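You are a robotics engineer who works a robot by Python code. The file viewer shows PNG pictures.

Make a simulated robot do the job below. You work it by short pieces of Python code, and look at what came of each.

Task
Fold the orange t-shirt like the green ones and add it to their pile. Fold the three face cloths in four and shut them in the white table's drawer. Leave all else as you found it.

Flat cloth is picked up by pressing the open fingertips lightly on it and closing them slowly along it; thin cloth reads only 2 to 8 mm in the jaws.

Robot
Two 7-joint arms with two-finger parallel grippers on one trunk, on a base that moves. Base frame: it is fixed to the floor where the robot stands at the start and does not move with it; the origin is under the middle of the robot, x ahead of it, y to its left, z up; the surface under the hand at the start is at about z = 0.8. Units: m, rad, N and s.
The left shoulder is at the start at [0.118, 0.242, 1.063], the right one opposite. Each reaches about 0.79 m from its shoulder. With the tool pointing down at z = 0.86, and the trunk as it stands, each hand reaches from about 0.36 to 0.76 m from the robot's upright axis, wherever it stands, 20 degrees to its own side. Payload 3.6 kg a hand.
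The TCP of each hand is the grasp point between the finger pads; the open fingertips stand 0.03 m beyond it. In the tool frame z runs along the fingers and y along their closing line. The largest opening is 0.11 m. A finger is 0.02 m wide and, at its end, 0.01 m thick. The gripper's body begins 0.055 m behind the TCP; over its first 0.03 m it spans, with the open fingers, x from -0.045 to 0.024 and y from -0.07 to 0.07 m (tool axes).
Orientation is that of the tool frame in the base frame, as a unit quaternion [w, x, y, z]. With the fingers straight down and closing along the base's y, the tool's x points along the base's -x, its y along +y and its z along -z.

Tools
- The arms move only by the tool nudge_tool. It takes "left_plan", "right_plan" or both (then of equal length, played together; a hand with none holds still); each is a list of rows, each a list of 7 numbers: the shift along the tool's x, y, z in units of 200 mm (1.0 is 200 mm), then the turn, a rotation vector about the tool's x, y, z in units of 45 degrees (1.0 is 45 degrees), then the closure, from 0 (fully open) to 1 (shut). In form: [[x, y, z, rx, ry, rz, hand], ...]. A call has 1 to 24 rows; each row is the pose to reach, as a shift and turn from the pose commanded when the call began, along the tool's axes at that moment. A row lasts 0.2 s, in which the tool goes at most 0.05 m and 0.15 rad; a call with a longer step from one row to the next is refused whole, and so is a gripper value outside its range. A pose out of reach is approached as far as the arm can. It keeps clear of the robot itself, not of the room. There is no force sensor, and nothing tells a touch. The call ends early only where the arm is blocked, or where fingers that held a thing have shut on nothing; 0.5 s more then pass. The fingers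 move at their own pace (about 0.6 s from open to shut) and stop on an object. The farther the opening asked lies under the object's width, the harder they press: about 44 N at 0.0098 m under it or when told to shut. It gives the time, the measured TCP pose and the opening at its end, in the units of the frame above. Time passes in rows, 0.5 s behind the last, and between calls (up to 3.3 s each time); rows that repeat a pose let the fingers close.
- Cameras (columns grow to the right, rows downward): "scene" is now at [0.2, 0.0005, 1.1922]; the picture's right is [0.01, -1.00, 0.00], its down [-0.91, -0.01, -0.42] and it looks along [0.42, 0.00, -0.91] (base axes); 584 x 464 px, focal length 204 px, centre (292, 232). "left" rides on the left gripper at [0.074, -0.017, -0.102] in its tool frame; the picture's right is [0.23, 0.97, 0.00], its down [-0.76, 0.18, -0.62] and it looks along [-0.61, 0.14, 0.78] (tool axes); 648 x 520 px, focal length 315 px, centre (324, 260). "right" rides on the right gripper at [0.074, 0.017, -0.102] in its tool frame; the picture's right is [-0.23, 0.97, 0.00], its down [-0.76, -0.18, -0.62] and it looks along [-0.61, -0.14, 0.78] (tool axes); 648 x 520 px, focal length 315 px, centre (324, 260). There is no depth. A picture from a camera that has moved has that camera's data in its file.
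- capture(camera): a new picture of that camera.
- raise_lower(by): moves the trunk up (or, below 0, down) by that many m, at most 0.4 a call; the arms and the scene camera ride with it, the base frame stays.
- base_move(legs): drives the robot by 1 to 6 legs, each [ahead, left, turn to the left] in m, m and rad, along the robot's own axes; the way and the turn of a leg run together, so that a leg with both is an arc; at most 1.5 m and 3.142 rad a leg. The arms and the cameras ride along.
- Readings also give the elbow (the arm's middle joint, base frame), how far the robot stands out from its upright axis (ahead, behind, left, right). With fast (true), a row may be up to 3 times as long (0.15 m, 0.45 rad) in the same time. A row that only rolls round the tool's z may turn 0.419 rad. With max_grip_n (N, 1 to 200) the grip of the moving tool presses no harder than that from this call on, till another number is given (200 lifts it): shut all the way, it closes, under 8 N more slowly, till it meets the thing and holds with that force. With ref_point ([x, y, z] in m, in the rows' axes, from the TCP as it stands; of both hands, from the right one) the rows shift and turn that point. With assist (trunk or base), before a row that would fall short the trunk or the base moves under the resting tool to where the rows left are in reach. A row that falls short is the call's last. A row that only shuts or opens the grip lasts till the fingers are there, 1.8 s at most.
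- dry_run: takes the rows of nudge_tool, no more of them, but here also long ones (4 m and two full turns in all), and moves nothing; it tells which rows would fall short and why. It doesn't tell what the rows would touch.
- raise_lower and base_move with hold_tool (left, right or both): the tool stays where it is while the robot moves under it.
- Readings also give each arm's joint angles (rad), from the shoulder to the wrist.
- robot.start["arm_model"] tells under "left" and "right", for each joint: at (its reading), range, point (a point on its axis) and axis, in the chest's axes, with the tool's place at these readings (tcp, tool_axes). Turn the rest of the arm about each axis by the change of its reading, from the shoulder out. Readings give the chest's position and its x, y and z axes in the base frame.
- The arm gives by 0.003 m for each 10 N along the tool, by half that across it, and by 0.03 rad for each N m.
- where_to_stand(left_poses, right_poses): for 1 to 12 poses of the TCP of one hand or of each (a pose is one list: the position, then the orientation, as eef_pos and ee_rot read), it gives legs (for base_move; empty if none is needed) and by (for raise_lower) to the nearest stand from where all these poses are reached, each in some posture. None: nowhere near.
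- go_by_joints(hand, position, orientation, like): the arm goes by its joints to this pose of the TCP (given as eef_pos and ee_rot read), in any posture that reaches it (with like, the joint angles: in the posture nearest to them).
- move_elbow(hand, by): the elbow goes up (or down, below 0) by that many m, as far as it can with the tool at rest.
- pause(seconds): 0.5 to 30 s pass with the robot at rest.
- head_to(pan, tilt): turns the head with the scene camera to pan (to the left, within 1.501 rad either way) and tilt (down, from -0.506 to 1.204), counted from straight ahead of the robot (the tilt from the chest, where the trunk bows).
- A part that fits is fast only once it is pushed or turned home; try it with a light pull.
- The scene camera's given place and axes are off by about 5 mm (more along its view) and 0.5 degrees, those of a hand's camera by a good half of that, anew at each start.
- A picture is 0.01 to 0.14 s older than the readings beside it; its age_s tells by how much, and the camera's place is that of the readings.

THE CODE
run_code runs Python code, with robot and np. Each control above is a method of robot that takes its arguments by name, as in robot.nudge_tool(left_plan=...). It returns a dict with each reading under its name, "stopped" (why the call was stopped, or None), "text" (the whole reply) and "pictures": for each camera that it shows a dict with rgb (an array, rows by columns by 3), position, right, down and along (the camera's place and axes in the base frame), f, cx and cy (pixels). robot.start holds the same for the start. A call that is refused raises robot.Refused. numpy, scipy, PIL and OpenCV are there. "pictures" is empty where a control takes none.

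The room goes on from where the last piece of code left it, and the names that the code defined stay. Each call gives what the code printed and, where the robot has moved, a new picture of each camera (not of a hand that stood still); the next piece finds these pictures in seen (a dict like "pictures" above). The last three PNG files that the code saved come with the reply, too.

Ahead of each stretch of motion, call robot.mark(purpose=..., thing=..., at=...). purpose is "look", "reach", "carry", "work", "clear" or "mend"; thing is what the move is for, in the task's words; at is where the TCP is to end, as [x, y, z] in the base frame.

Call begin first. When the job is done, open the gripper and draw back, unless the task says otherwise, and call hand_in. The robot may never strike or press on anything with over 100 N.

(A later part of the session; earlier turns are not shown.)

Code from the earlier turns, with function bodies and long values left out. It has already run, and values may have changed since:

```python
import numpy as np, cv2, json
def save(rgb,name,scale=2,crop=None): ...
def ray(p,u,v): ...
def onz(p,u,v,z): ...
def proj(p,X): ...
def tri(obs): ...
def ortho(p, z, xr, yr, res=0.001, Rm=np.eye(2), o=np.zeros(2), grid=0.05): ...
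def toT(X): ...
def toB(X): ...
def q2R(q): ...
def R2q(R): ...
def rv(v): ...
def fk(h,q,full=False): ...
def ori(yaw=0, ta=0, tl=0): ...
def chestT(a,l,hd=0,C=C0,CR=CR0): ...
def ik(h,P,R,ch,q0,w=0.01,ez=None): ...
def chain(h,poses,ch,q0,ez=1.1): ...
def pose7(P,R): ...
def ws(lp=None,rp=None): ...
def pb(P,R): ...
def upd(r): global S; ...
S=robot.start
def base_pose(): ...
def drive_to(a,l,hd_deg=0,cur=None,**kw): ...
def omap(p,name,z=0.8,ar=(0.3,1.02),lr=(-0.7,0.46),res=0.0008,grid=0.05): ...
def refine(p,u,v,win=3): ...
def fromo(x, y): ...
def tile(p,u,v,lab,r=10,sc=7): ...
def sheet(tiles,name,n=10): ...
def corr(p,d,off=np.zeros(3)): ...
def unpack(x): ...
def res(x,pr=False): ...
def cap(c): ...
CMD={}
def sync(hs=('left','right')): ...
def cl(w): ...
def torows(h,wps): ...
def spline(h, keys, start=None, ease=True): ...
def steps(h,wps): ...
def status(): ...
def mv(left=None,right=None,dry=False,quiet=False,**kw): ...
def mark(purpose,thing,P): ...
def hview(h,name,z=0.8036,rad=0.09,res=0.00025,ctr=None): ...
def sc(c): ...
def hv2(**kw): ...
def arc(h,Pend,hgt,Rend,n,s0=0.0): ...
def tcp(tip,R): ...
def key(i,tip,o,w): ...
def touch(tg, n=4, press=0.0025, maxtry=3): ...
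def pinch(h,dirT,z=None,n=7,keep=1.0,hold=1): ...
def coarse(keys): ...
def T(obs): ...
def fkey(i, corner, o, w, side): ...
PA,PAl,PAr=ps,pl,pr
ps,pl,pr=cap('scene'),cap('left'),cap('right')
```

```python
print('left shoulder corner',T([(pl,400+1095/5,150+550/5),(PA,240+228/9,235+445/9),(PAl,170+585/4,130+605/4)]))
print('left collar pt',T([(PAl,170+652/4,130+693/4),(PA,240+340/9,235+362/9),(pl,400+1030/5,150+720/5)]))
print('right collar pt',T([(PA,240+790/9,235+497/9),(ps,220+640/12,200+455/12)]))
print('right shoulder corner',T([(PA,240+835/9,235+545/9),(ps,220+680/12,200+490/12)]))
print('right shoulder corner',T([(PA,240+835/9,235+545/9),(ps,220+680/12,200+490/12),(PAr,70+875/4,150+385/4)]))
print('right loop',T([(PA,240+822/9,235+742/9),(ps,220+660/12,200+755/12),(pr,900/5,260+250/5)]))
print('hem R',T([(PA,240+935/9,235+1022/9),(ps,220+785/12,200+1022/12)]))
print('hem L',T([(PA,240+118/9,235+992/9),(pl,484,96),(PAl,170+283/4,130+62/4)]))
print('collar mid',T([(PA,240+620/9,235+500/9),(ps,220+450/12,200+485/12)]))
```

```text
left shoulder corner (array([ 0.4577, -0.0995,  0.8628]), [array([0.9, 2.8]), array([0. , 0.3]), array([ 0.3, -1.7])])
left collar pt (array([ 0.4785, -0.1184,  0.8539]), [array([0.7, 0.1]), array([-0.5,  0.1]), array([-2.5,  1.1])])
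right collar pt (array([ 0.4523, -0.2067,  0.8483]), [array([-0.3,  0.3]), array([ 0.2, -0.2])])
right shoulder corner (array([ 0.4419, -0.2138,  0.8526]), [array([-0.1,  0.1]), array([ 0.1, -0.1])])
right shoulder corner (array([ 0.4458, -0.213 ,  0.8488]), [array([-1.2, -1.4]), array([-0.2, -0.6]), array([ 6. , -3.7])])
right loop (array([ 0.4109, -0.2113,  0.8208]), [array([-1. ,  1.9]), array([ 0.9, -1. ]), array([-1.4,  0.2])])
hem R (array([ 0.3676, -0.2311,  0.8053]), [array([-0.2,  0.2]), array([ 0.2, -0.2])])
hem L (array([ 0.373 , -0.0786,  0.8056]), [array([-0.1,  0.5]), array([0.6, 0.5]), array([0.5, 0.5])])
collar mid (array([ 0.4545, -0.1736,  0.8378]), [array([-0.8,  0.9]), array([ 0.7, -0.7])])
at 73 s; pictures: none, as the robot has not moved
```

```python
L=spline('left',[key(4,(0.40,-0.108,0.895),(-85,-5,-7),0.05),key(7,(0.455,-0.104,0.885),(-90,0,-8),0.05),key(11,(0.461,-0.104,0.846),(-90,0,-8),0.05)])
R=spline('right',[key(4,(0.39,-0.28,0.885),(-258,-5,7),0.042),key(7,(0.438,-0.222,0.872),(-268,0,8),0.042),key(11,(0.446,-0.211,0.834),(-270,0,8),0.042)])
d=mv(L,R,dry=True)
if 'every row is in reach' in d['text']:
    mark("mend","orange t-shirt (curled collar)",L[-1][0])
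    r=mv(L,R)
    save(cap('left')['rgb'],'b.png',4,(200,110,460,330));save(cap('right')['rgb'],'c.png',4,(220,110,480,330))
```

```text
left 11 max step [0.025 0.056]
right 11 max step [0.029 0.063]
every row is in reach
left P [ 0.4605 -0.1     0.8761] dev mm [-0.5 -0.1  0.4] rot dev [0.  0.1 0.3] w 0.0505 q [1.461, 0.695, -1.112, 2.117, 2.218, -2.19, 0.543] elb [0.37 0.19 0.98]
right P [ 0.4455 -0.2148  0.8636] dev mm [-0.5  0.4 -0.1] rot dev [-0.4 -0.   0.3] w 0.0422 q [1.583, 0.232, -1.333, 1.887, -2.47, 2.07, 2.463] elb [ 0.42 -0.52  0.99]
t 76.1 stopped None chest [ 0.1049 -0.235   1.0683]
at 76 s; pictures: scene, right, left, b.png, c.png
```

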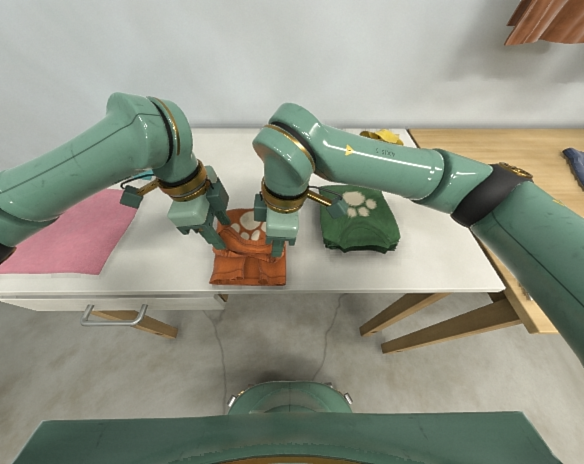

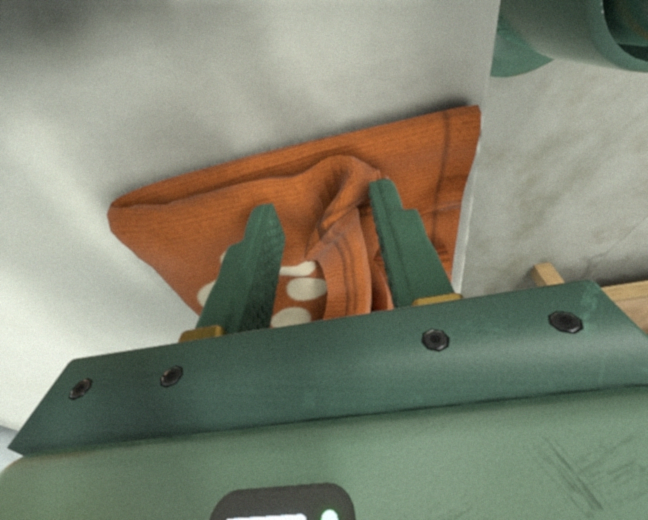

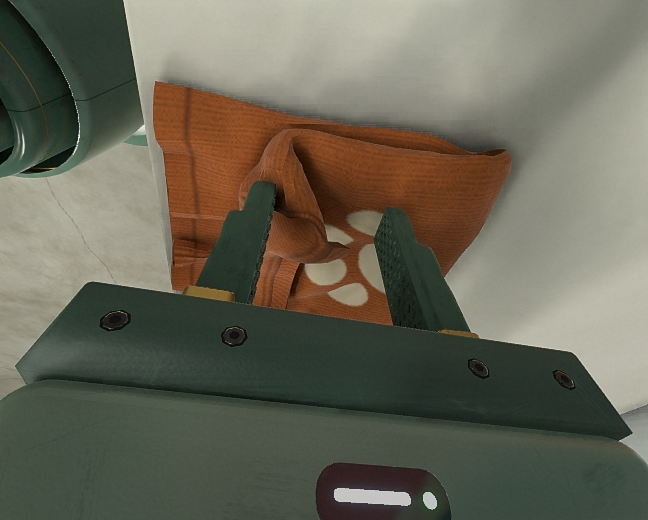

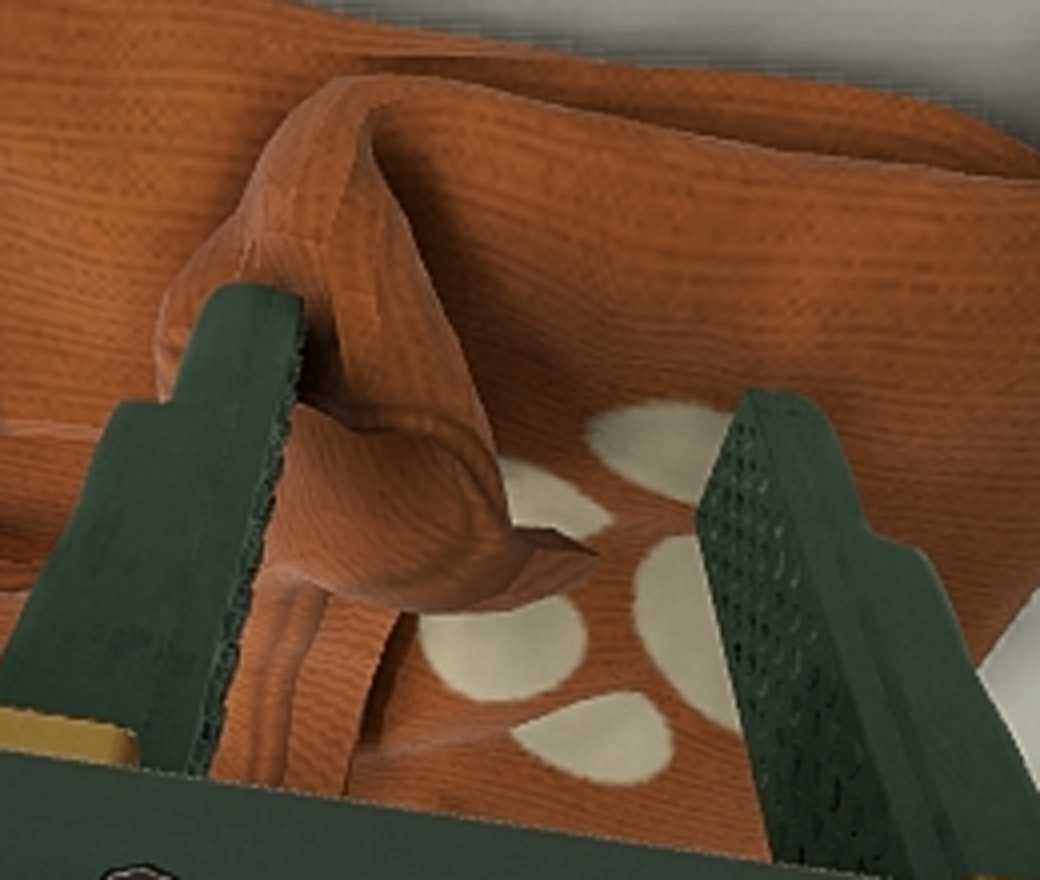

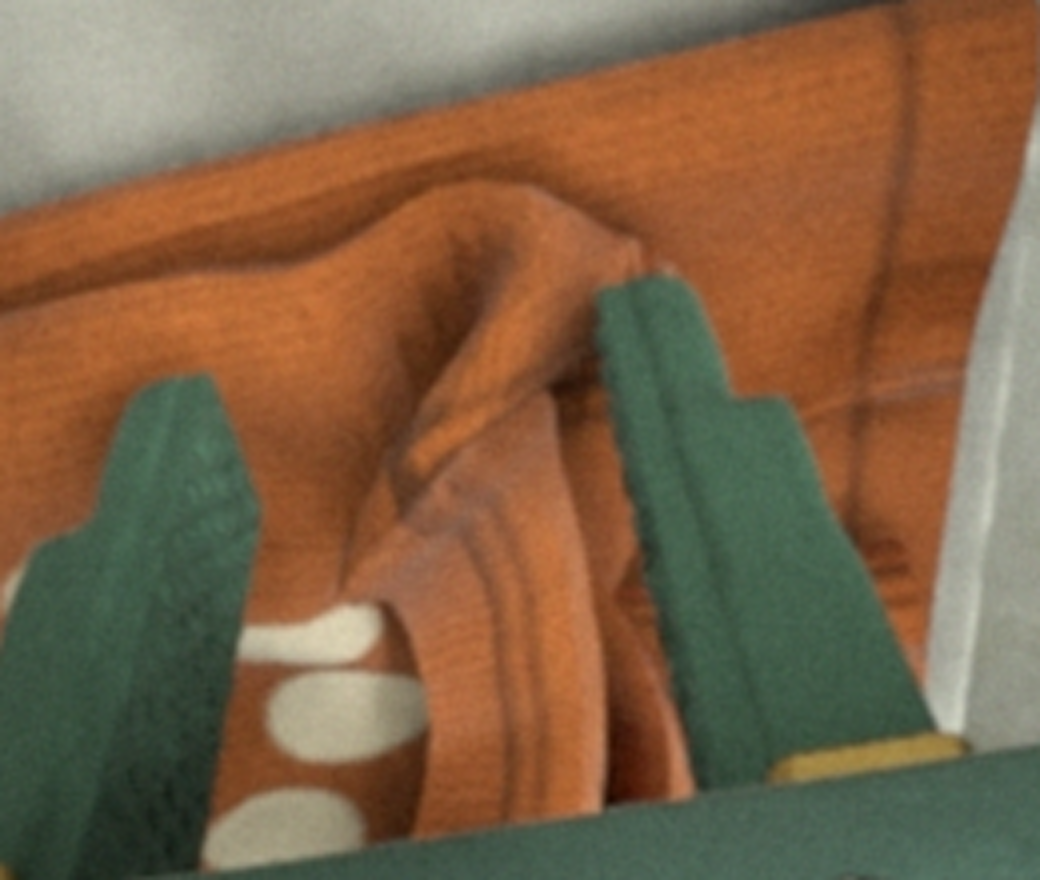

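```python
L=spline('left',[key(2,(0.458,-0.105,0.849),(-90,0,-8),0.025),key(4,(0.456,-0.105,0.849),(-90,0,-8),0.0),key(5,(0.456,-0.105,0.849),(-90,0,-8),0.0)])
R=spline('right',[key(2,(0.444,-0.209,0.835),(-270,0,8),0.022),key(4,(0.442,-0.209,0.835),(-270,0,8),0.0),key(5,(0.442,-0.209,0.835),(-270,0,8),0.0)])
mark("mend","orange t-shirt (curled collar)",(0.385,-0.09,0.856))
r=mv(L,R)
wl,wr=S['left_grip_width'],S['right_grip_width']
L=spline('left',[key(5,(0.420,-0.100,0.854),(-90,10,-8),0),key(11,(0.388,-0.095,0.828),(-90,20,-8),0)])
R=spline('right',[key(5,(0.418,-0.210,0.842),(-266,8,8),0),key(11,(0.398,-0.212,0.823),(-262,15,8),0)])
d=mv(L,R,dry=True)
if 'every row is in reach' in d['text'] and min(wl,wr)>0.0012:
    r=mv(L,R)
    save(cap('left')['rgb'],'b.png',3,(170,110,560,330));save(cap('right')['rgb'],'c.png',3,(80,110,470,330));save(cap('scene')['rgb'],'a.png',10,(200,200,300,300))
```

```text
left P [ 0.4562 -0.1011  0.879 ] dev mm [ 0.2 -0.2  0.3] rot dev [-0.   0.3 -0.1] w 0.004 q [1.471, 0.698, -1.117, 2.131, 2.232, -2.189, 0.552] elb [0.37 0.19 0.98]
right P [ 0.4414 -0.2129  0.8647] dev mm [-0.6  0.3 -0. ] rot dev [ 0.   0.1 -0. ] w 0.0026 q [1.58, 0.23, -1.328, 1.899, -2.471, 2.072, 2.482] elb [ 0.42 -0.52  0.99]
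t 82.5 stopped None chest [ 0.1048 -0.2349  1.0683]
left 11 max step [0.01  0.035]
right 11 max step [0.007 0.032]
left hand would fall short: row 8, 9, 10, 11 (row 8: joint 4 at its end (1 is at the shoulder); short by 0.009 m and 0.035 rad; the last pose is in reach with the trunk moved by 0.1 m; with assist the robot looks for a place from which the rows are in reach)
at 83 s; pictures: scene, right, left
```

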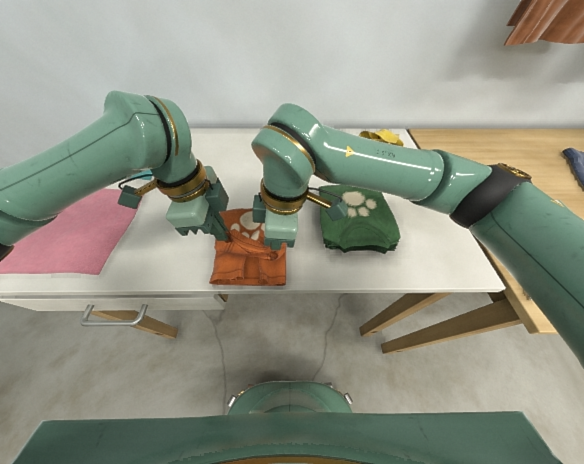

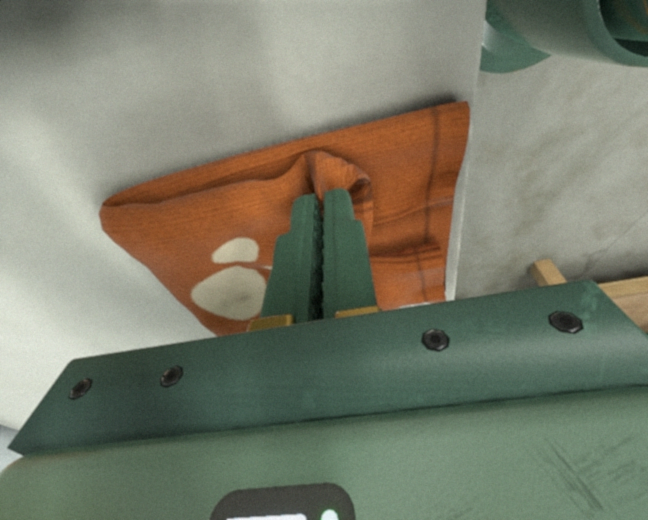

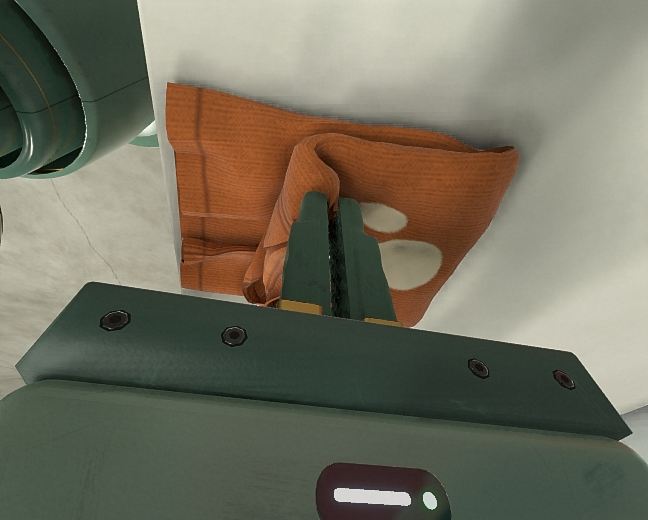

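```python
for ta in (14,10,6,2):
    L=spline('left',[key(5,(0.420,-0.100,0.854),(-90,ta/2,-6),0),key(11,(0.388,-0.095,0.828),(-90,ta,-4),0)])
    R=spline('right',[key(5,(0.418,-0.210,0.842),(-266,8,8),0),key(11,(0.398,-0.212,0.823),(-262,15,8),0)])
    d=mv(L,R,dry=True)
    if 'every row is in reach' in d['text']:
        print(ta);r=mv(L,R)
        save(cap('left')['rgb'],'b.png',3,(170,110,560,330));save(cap('right')['rgb'],'c.png',3,(80,110,470,330));save(cap('scene')['rgb'],'a.png',10,(200,200,300,300))
        break
```

```text
left 11 max step [0.009 0.025]
right 11 max step [0.007 0.032]
left hand would fall short: row 10, 11 (row 10: joint 4 at its end (1 is at the shoulder); short by 0.008 m and 0.017 rad; the last pose is in reach with the trunk moved by 0.05 m; with assist the robot looks for a place from which the rows are in reach)
left 11 max step [0.009 0.019]
right 11 max step [0.007 0.032]
every row is in reach
10
left P [ 0.3835 -0.0934  0.8579] dev mm [ 0.7 -0.5  0.4] rot dev [ 0.1  0.3 -0.1] w 0.004 q [1.45, 0.756, -1.244, 2.506, 2.042, -2.22, 0.862] elb [0.36 0.2  0.98]
right P [ 0.3897 -0.2159  0.8519] dev mm [-0.6  0.3  0.2] rot dev [-0.1  0.2  0.1] w 0.0026 q [1.625, 0.216, -1.499, 2.215, -2.733, 2.082, 2.658] elb [ 0.43 -0.52  1.  ]
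t 85.5 stopped None chest [ 0.1048 -0.2349  1.0681]
at 86 s; pictures: scene, right, left, b.png, c.png, a.png
```

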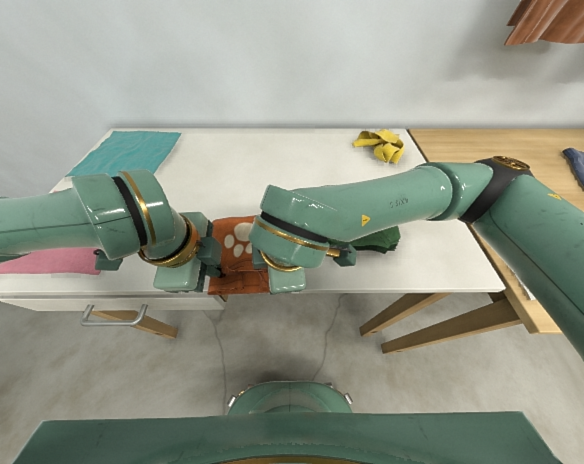

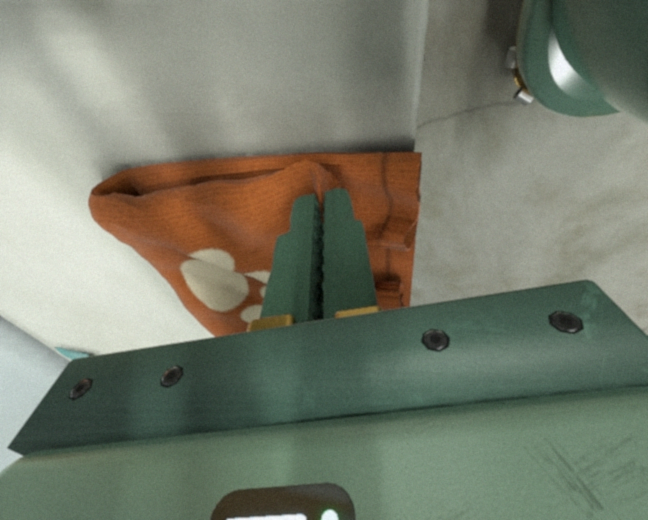

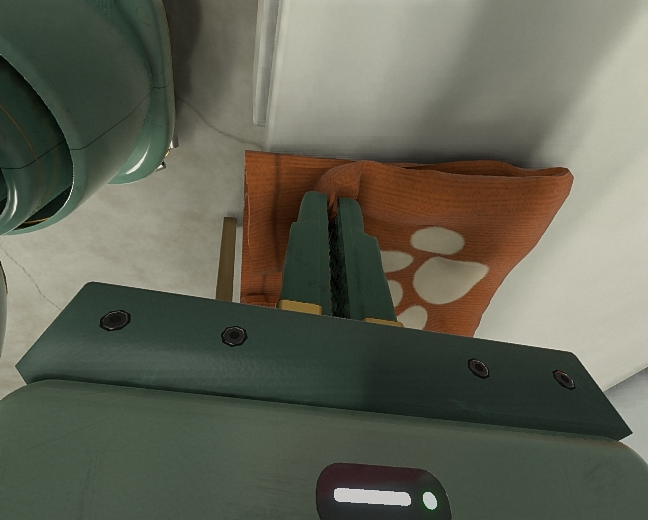

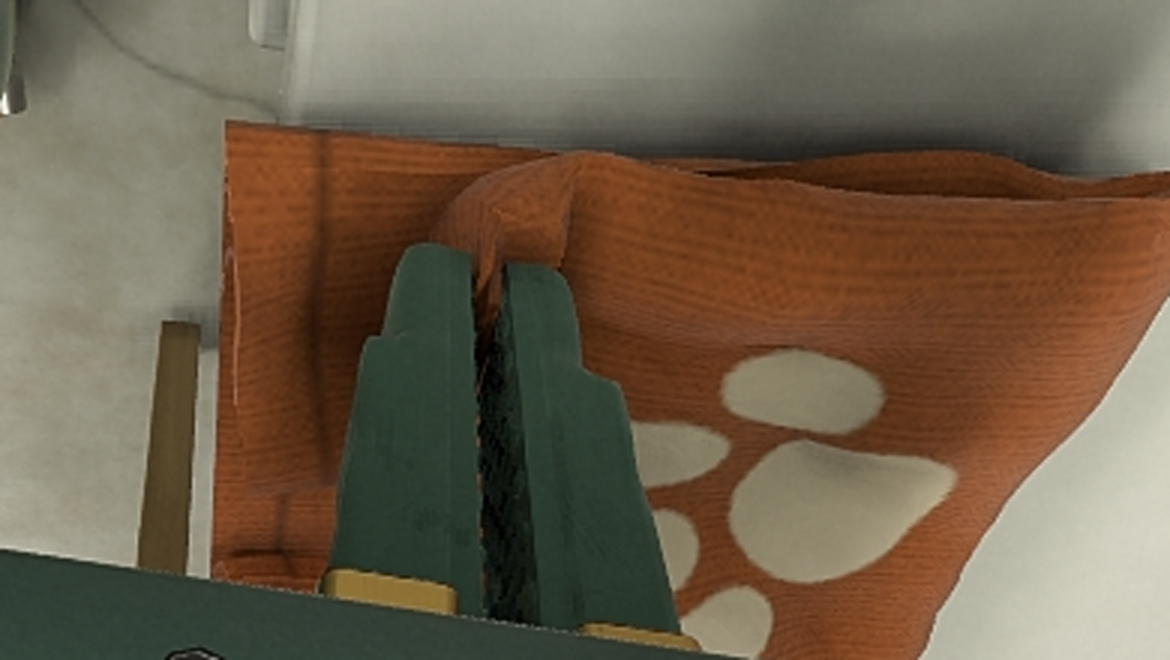

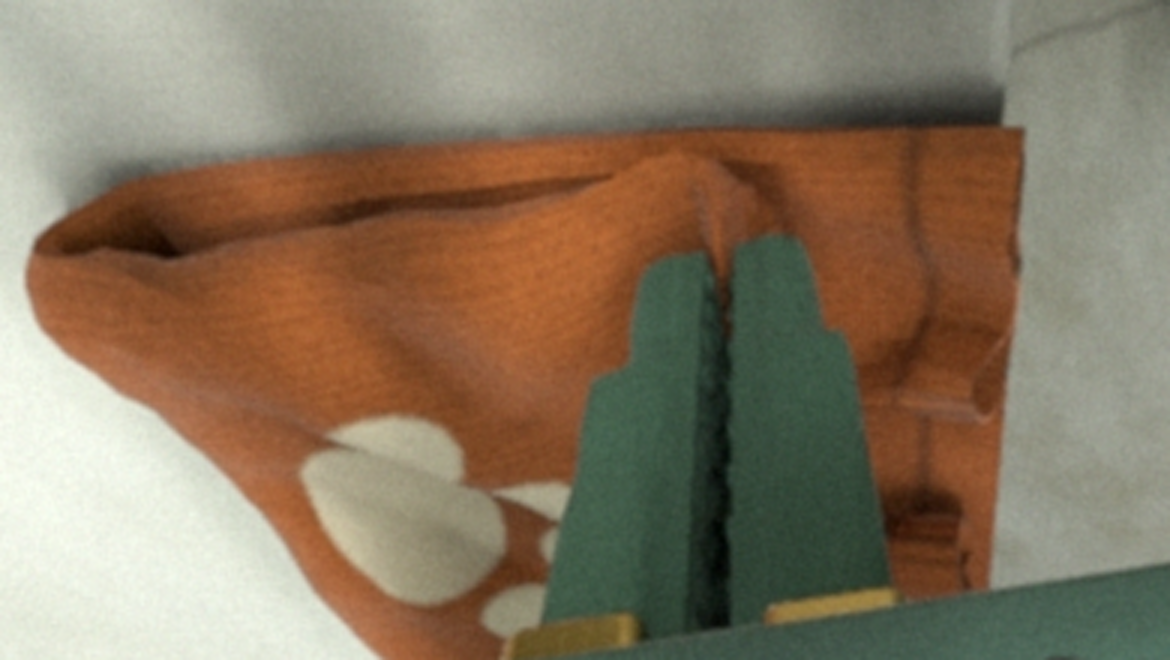

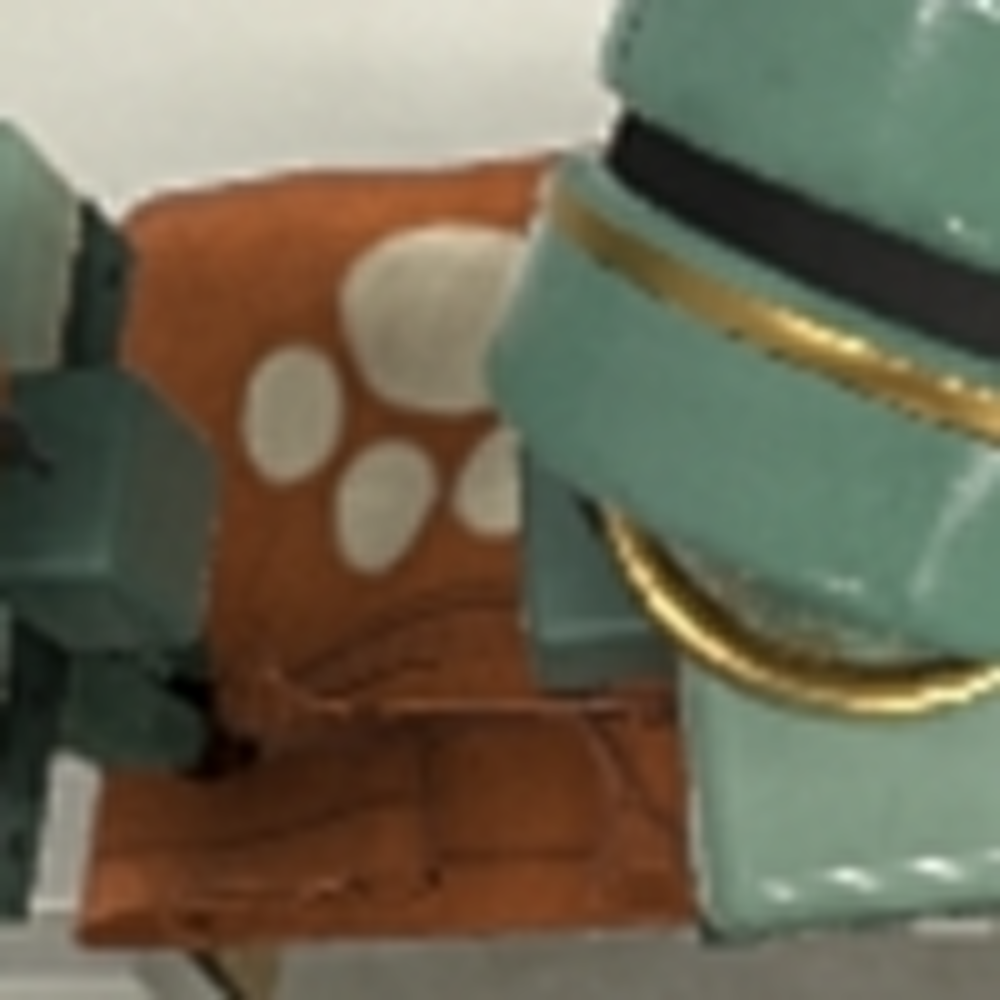

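```python
L=spline('left',[key(3,(0.383,-0.095,0.829),(-90,4,-4),0.022),key(7,(0.355,-0.094,0.832),(-90,-8,-4),0.028),key(11,(0.352,-0.085,0.865),(-90,-8,-4),0.045)])
R=spline('right',[key(3,(0.393,-0.212,0.824),(-262,10,8),0.022),key(7,(0.362,-0.213,0.827),(-262,-4,7),0.028),key(11,(0.355,-0.222,0.862),(-262,-6,5),0.045)])
d=mv(L,R,dry=True)
if 'every row is in reach' in d['text']:
    mark("clear","orange t-shirt",L[-1][0])
    r=mv(L,R)
    hv2(z=0.815,rad=0.13,res=0.00036,ctr=(0.44,-0.15));save(cap('scene')['rgb'],'a.png',10,(195,205,305,305))
```

```text
left 11 max step [0.011 0.052]
right 11 max step [0.012 0.061]
every row is in reach
left P [ 0.3561 -0.0836  0.8949] dev mm [-0.1 -0.7  0.3] rot dev [ 0.2 -0.2  0. ] w 0.0452 q [1.616, 0.796, -1.241, 2.41, 2.464, -2.145, 0.791] elb [0.36 0.21 1.02]
right P [ 0.3574 -0.2246  0.8916] dev mm [-0.7 -0.  -0.1] rot dev [-0.1 -0.   0.2] w 0.0449 q [1.611, 0.206, -1.306, 2.114, -2.361, 2.196, 2.529] elb [ 0.43 -0.51  1.  ]
t 88.7 stopped None chest [ 0.105  -0.2349  1.0681]
at 89 s; pictures: scene, right, left, h.png, a.png
```

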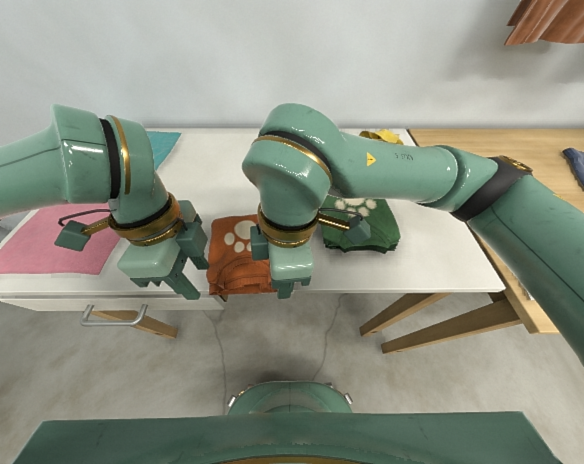

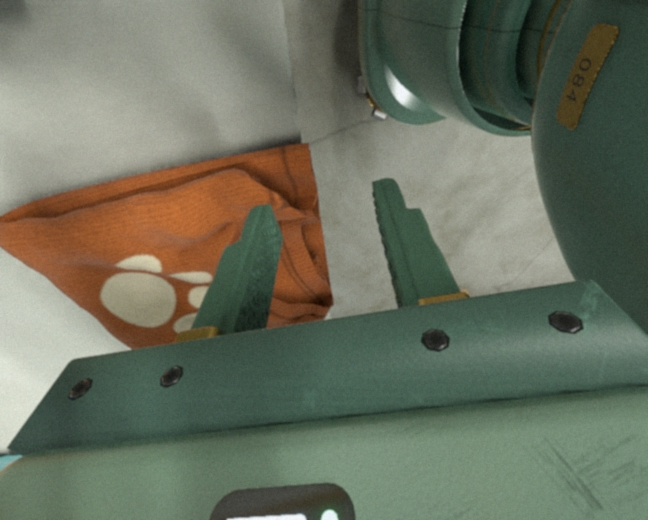

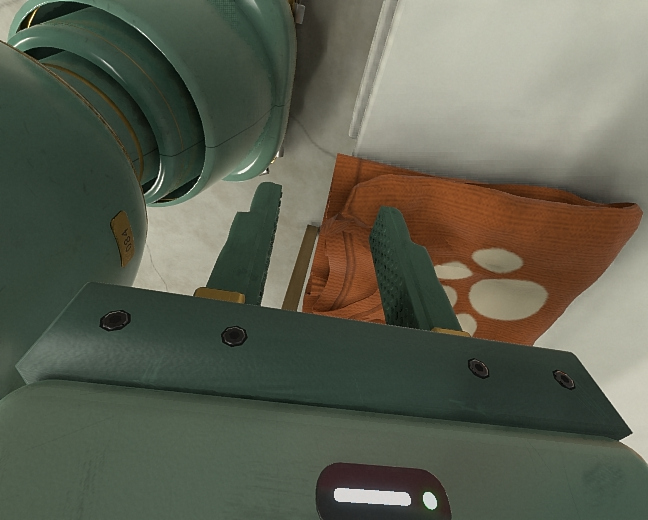

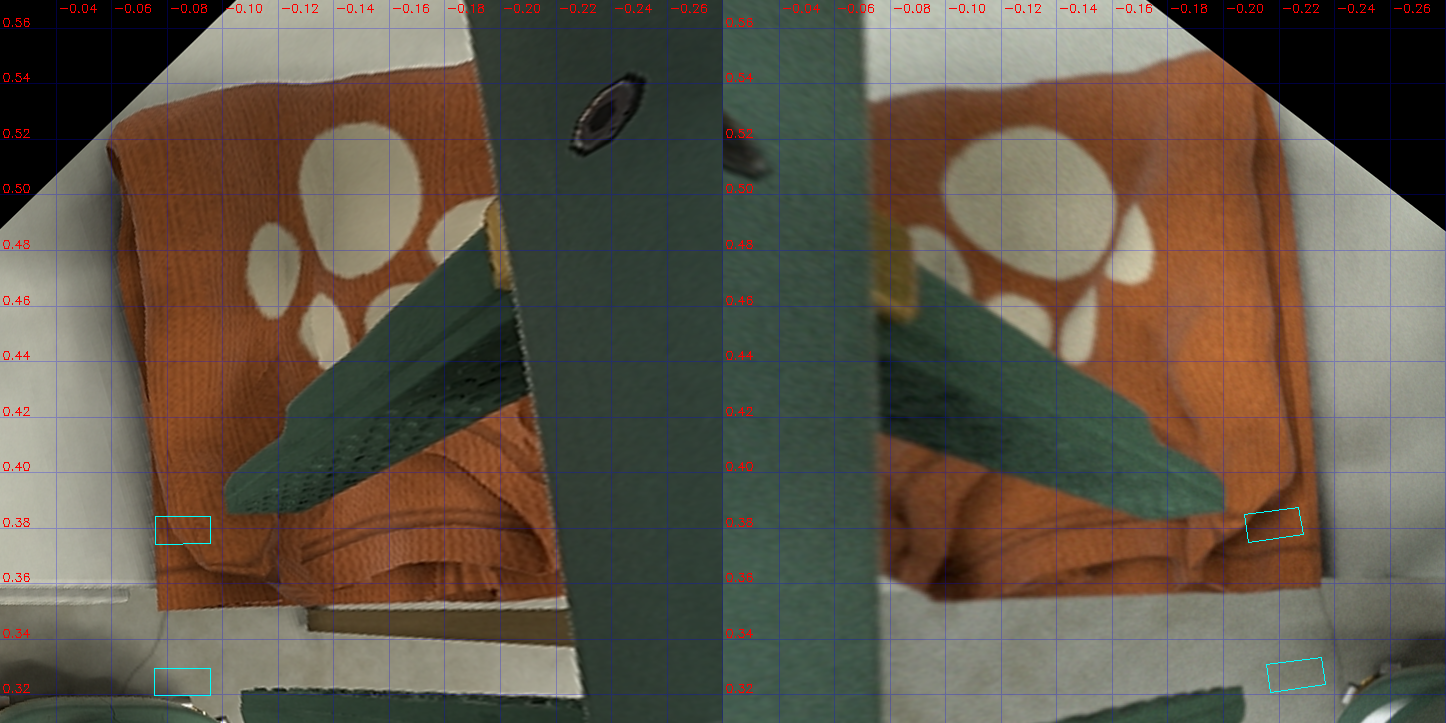

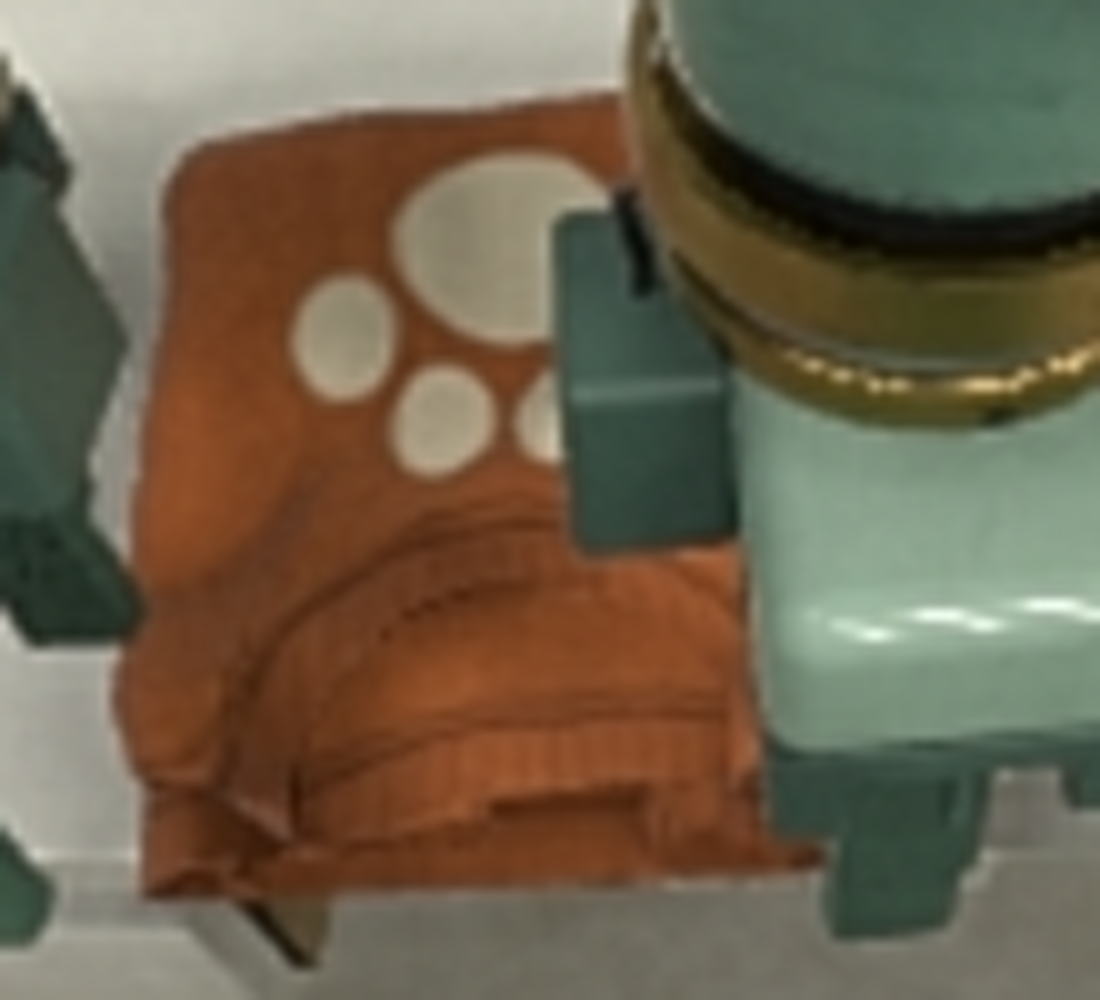

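```python
oL,oR=ori(-85,0,-4),ori(-265,0,4)
L=spline('left',[key(4,(0.405,-0.087,0.855),(-86,-2,-4),0.056),key(8,(0.416,-0.088,0.808),oL,0.056)])
R=spline('right',[key(4,(0.415,-0.214,0.852),(-264,-2,4),0.056),key(8,(0.428,-0.211,0.804),oR,0.056)])
d=mv(L,R,dry=True)
if 'every row is in reach' in d['text']:
    mark("reach","orange t-shirt (folded)",L[-1][0])
    r=mv(L,R)
    hv2(z=0.812,rad=0.1,res=0.00028)
```

```text
left 8 max step [0.016 0.031]
right 8 max step [0.018 0.02 ]
every row is in reach
left P [ 0.4154 -0.0859  0.8397] dev mm [-0.6 -0.   1.8] rot dev [-0.1 -0.2 -0. ] w 0.0561 q [1.398, 0.763, -1.197, 2.285, 2.122, -2.171, 0.712] elb [0.35 0.2  0.97]
right P [ 0.4264 -0.2129  0.8357] dev mm [-1.6  0.2  1.8] rot dev [ 0.  -0.2 -0. ] w 0.0558 q [1.58, 0.204, -1.428, 1.909, -2.492, 2.053, 2.457] elb [ 0.42 -0.51  0.98]
t 90.8 stopped None chest [ 0.1042 -0.2347  1.0678]
at 91 s; pictures: scene, right, left, h.png
```

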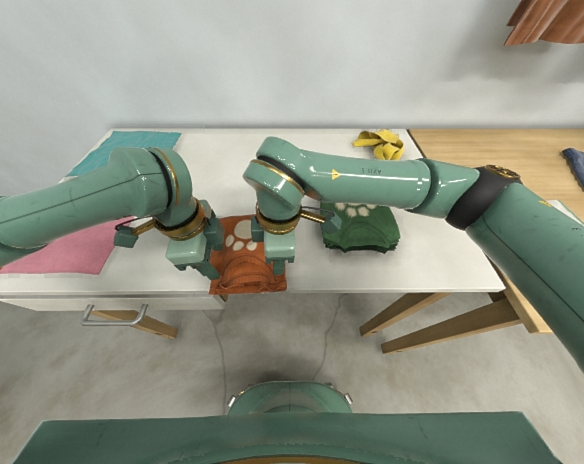

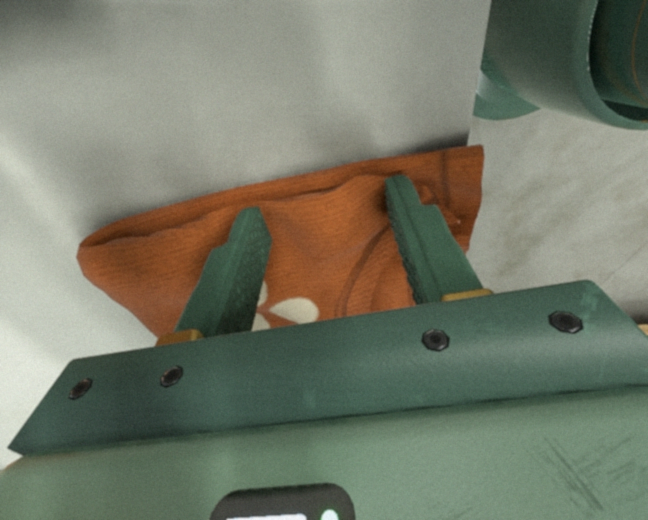

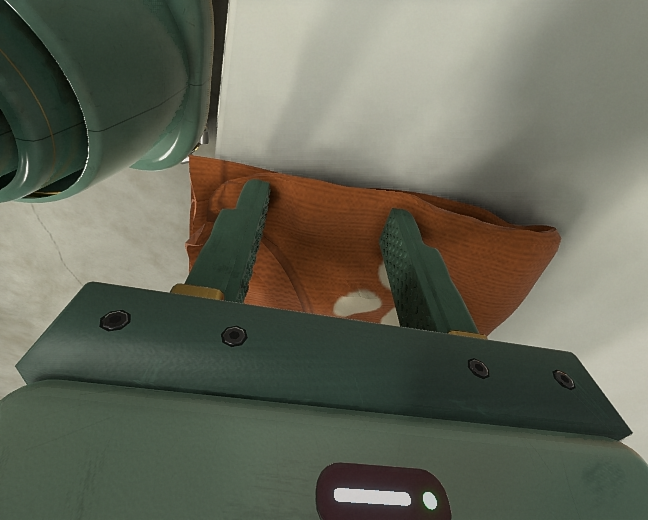

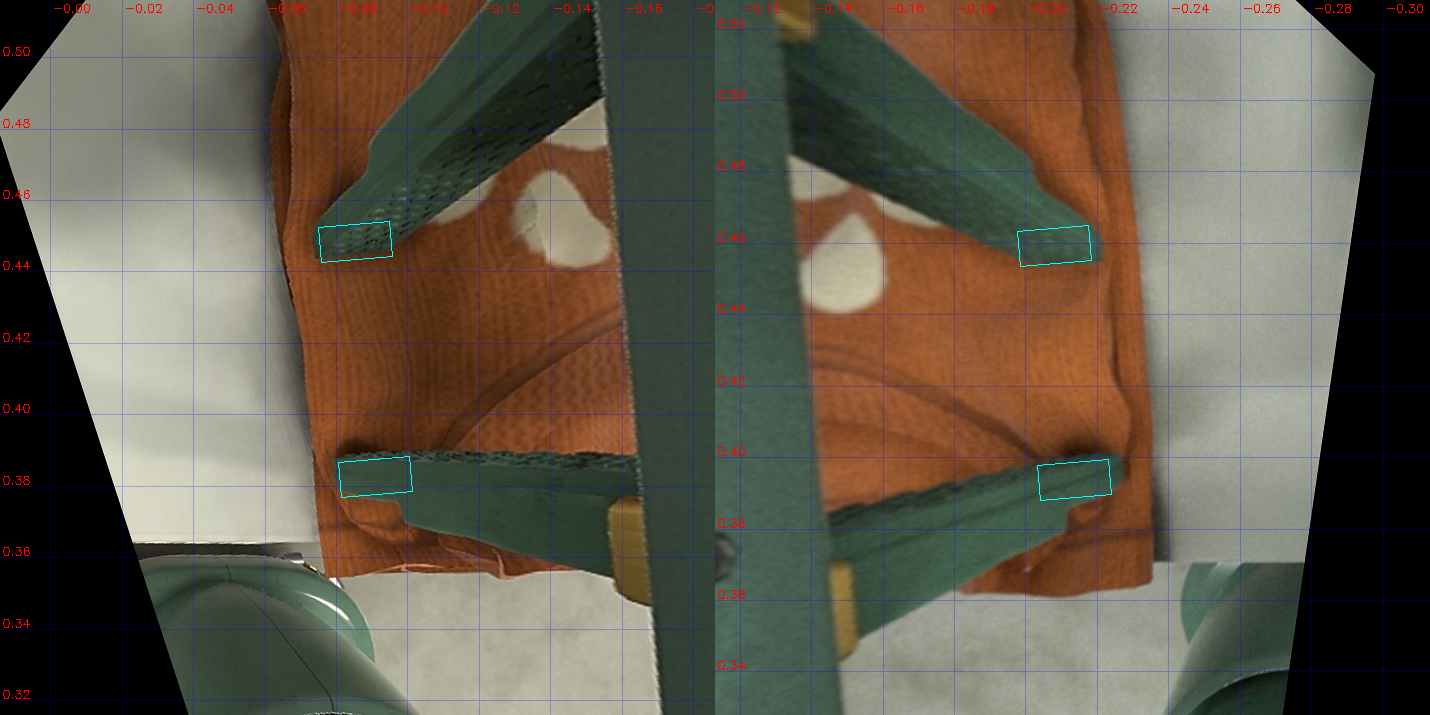

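```python
dv=(np.cos(np.radians(5)),np.sin(np.radians(5)))
def pinch(h,dirT,z=None,n=7,keep=1.0,hold=0,wend=0.004,lead=0.4):
    P,R,g=CMD[h]; w0=(1-g)*0.11; out=[]; P=P.copy()
    if z is not None: P[2]=z
    d=np.array(list(dirT)+[0.0])
    for i in range(1,n+1):
        w=w0*(1-i/n); wl=w0*(1-min(1,(i+lead)/n))
        out.append((P+d*keep*(w0-max(wl,wend))/2,R,cl(w)))
    return out+[out[-1]]*hold
r=mv(pinch('left',dv,0.8366,n=10,wend=0.013,hold=1),pinch('right',dv,0.8326,n=10,wend=0.013,hold=1))
save(cap('left')['rgb'],'b.png',3,(170,110,560,330));save(cap('right')['rgb'],'c.png',3,(80,110,470,330))
```

```text
left P [ 0.4366 -0.0845  0.84  ] dev mm [-0.8 -0.4  3.4] rot dev [-0.1  0.1 -0.1] w 0.0083 q [1.405, 0.745, -1.185, 2.201, 2.126, -2.173, 0.646] elb [0.35 0.2  0.97]
right P [ 0.4471 -0.2107  0.8368] dev mm [-2.4  0.5  4.2] rot dev [ 0.2 -0.1  0.1] w 0.0083 q [1.593, 0.199, -1.422, 1.831, -2.471, 2.032, 2.396] elb [ 0.43 -0.51  0.99]
t 93.9 stopped None chest [ 0.1039 -0.2348  1.0677]
at 94 s; pictures: scene, right, left, b.png, c.png
```

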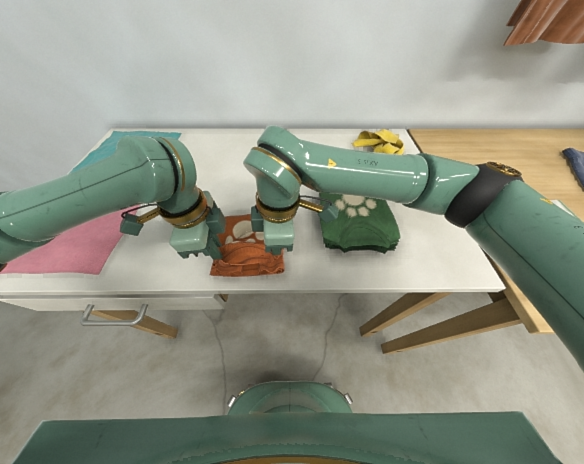

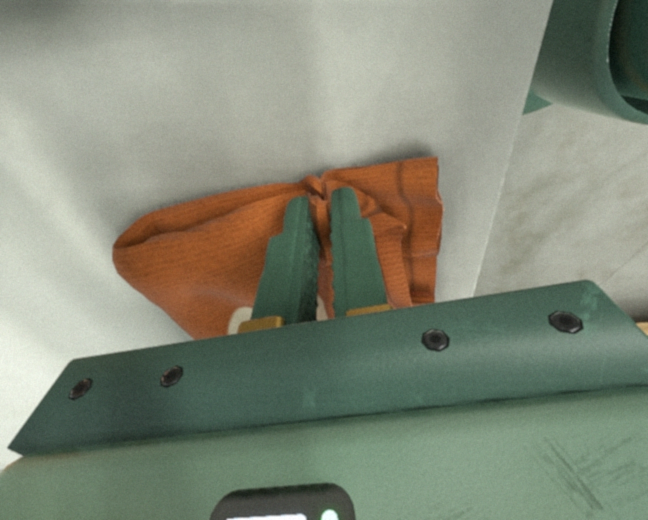

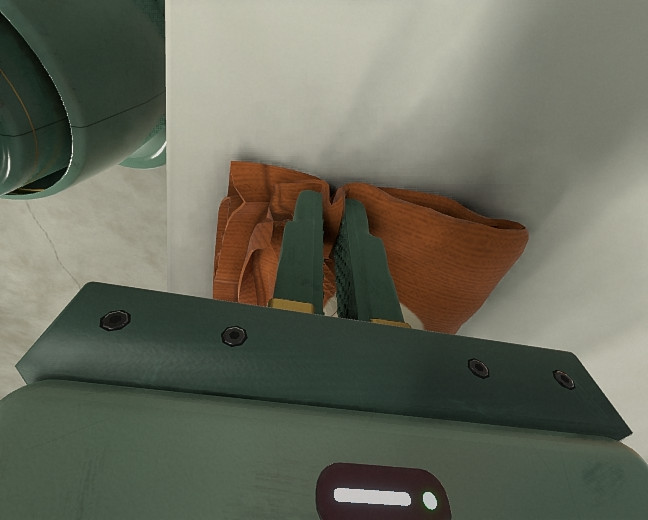

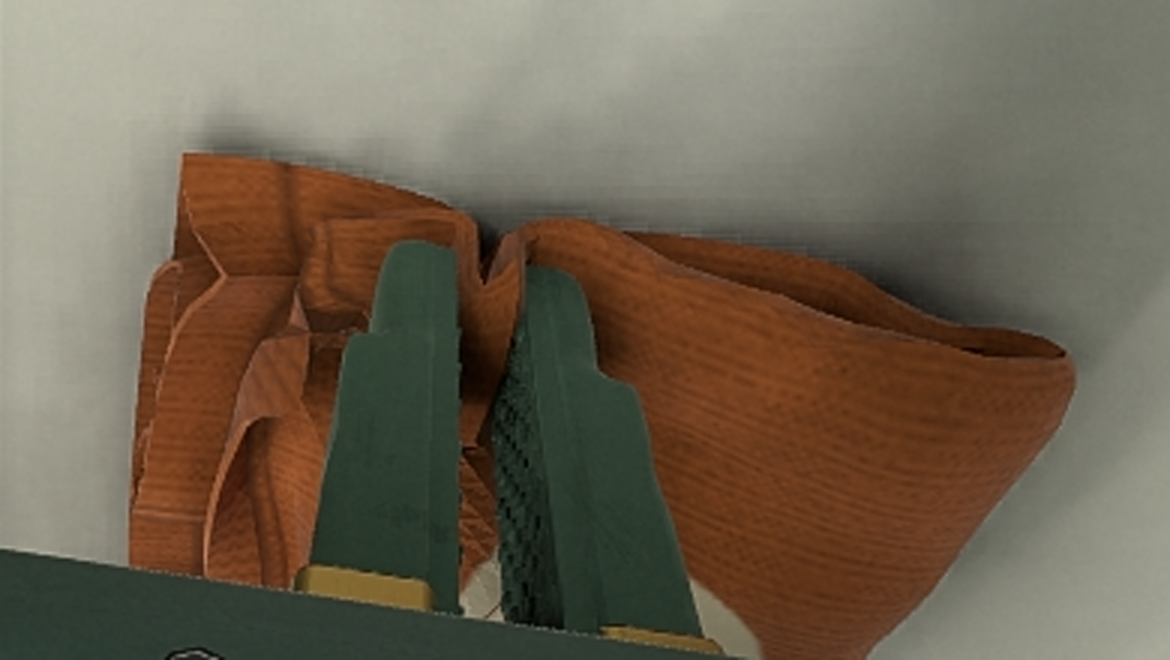

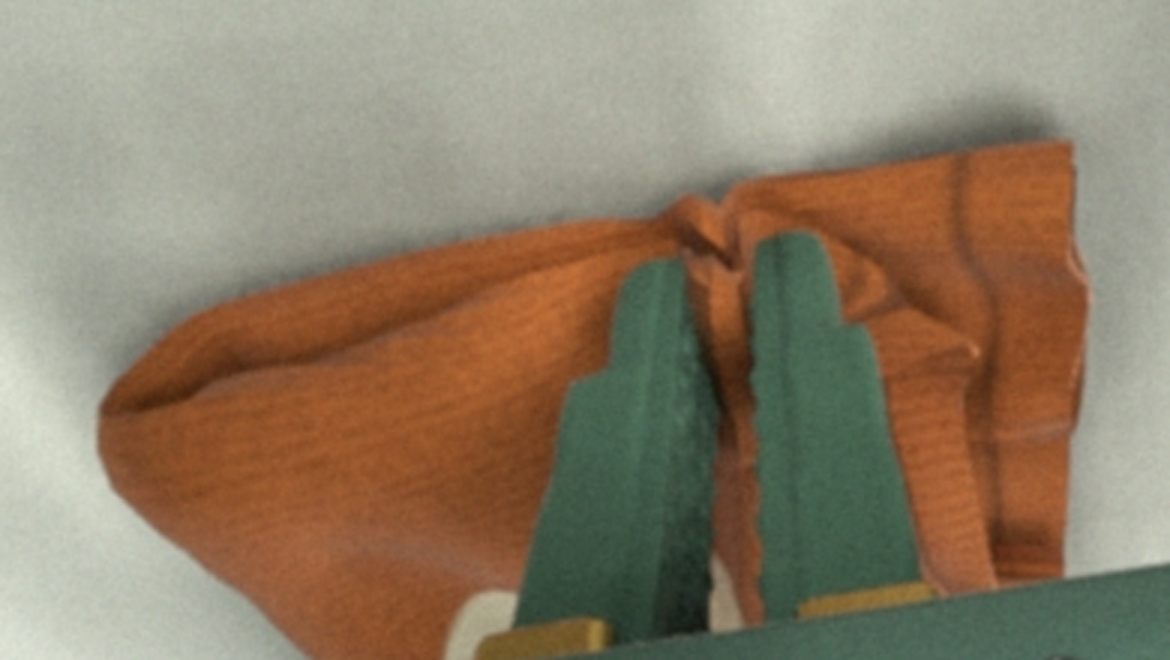

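```python
def tipof(h): return CMD[h][0]+CMD[h][1][:,2]*0.03
tl0,tr0=tipof('left'),tipof('right');print(tl0,tr0)
L=spline('left',[key(4,tl0+[0.008,0,0.05],oL,0),key(9,tl0+[0.04,-0.025,0.125],oL,0)])
R=spline('right',[key(4,tr0+[0.008,0,0.05],oR,0),key(9,tr0+[0.04,-0.025,0.125],oR,0)])
mark("carry","orange t-shirt (to the green pile)",(0.54,-0.34,0.87))
r=mv(L,R)
ps=cap('scene');omap(ps,'o0.png',z=0.828,ar=(0.34,0.7),lr=(-0.52,0.0),res=0.0004,grid=0.02)
```

```text
[ 0.4374 -0.0861  0.8067] [ 0.4494 -0.2091  0.8027]
left P [ 0.4774 -0.1093  0.9626] dev mm [-0.  -0.3  1. ] rot dev [ 0.2  0.1 -0.2] w 0.0083 q [1.81, 0.62, -1.229, 1.977, 2.519, -2.285, 0.719] elb [0.39 0.17 1.06]
right P [ 0.4883 -0.2356  0.9577] dev mm [-1.1  0.6  0.1] rot dev [-0.1 -0.1 -0. ] w 0.0083 q [1.847, 0.234, -1.302, 1.71, -2.311, 2.211, 2.18] elb [ 0.43 -0.52  1.07]
t 96.7 stopped None chest [ 0.1047 -0.2346  1.0686]
at 97 s; pictures: scene, right, left, o0.png
```

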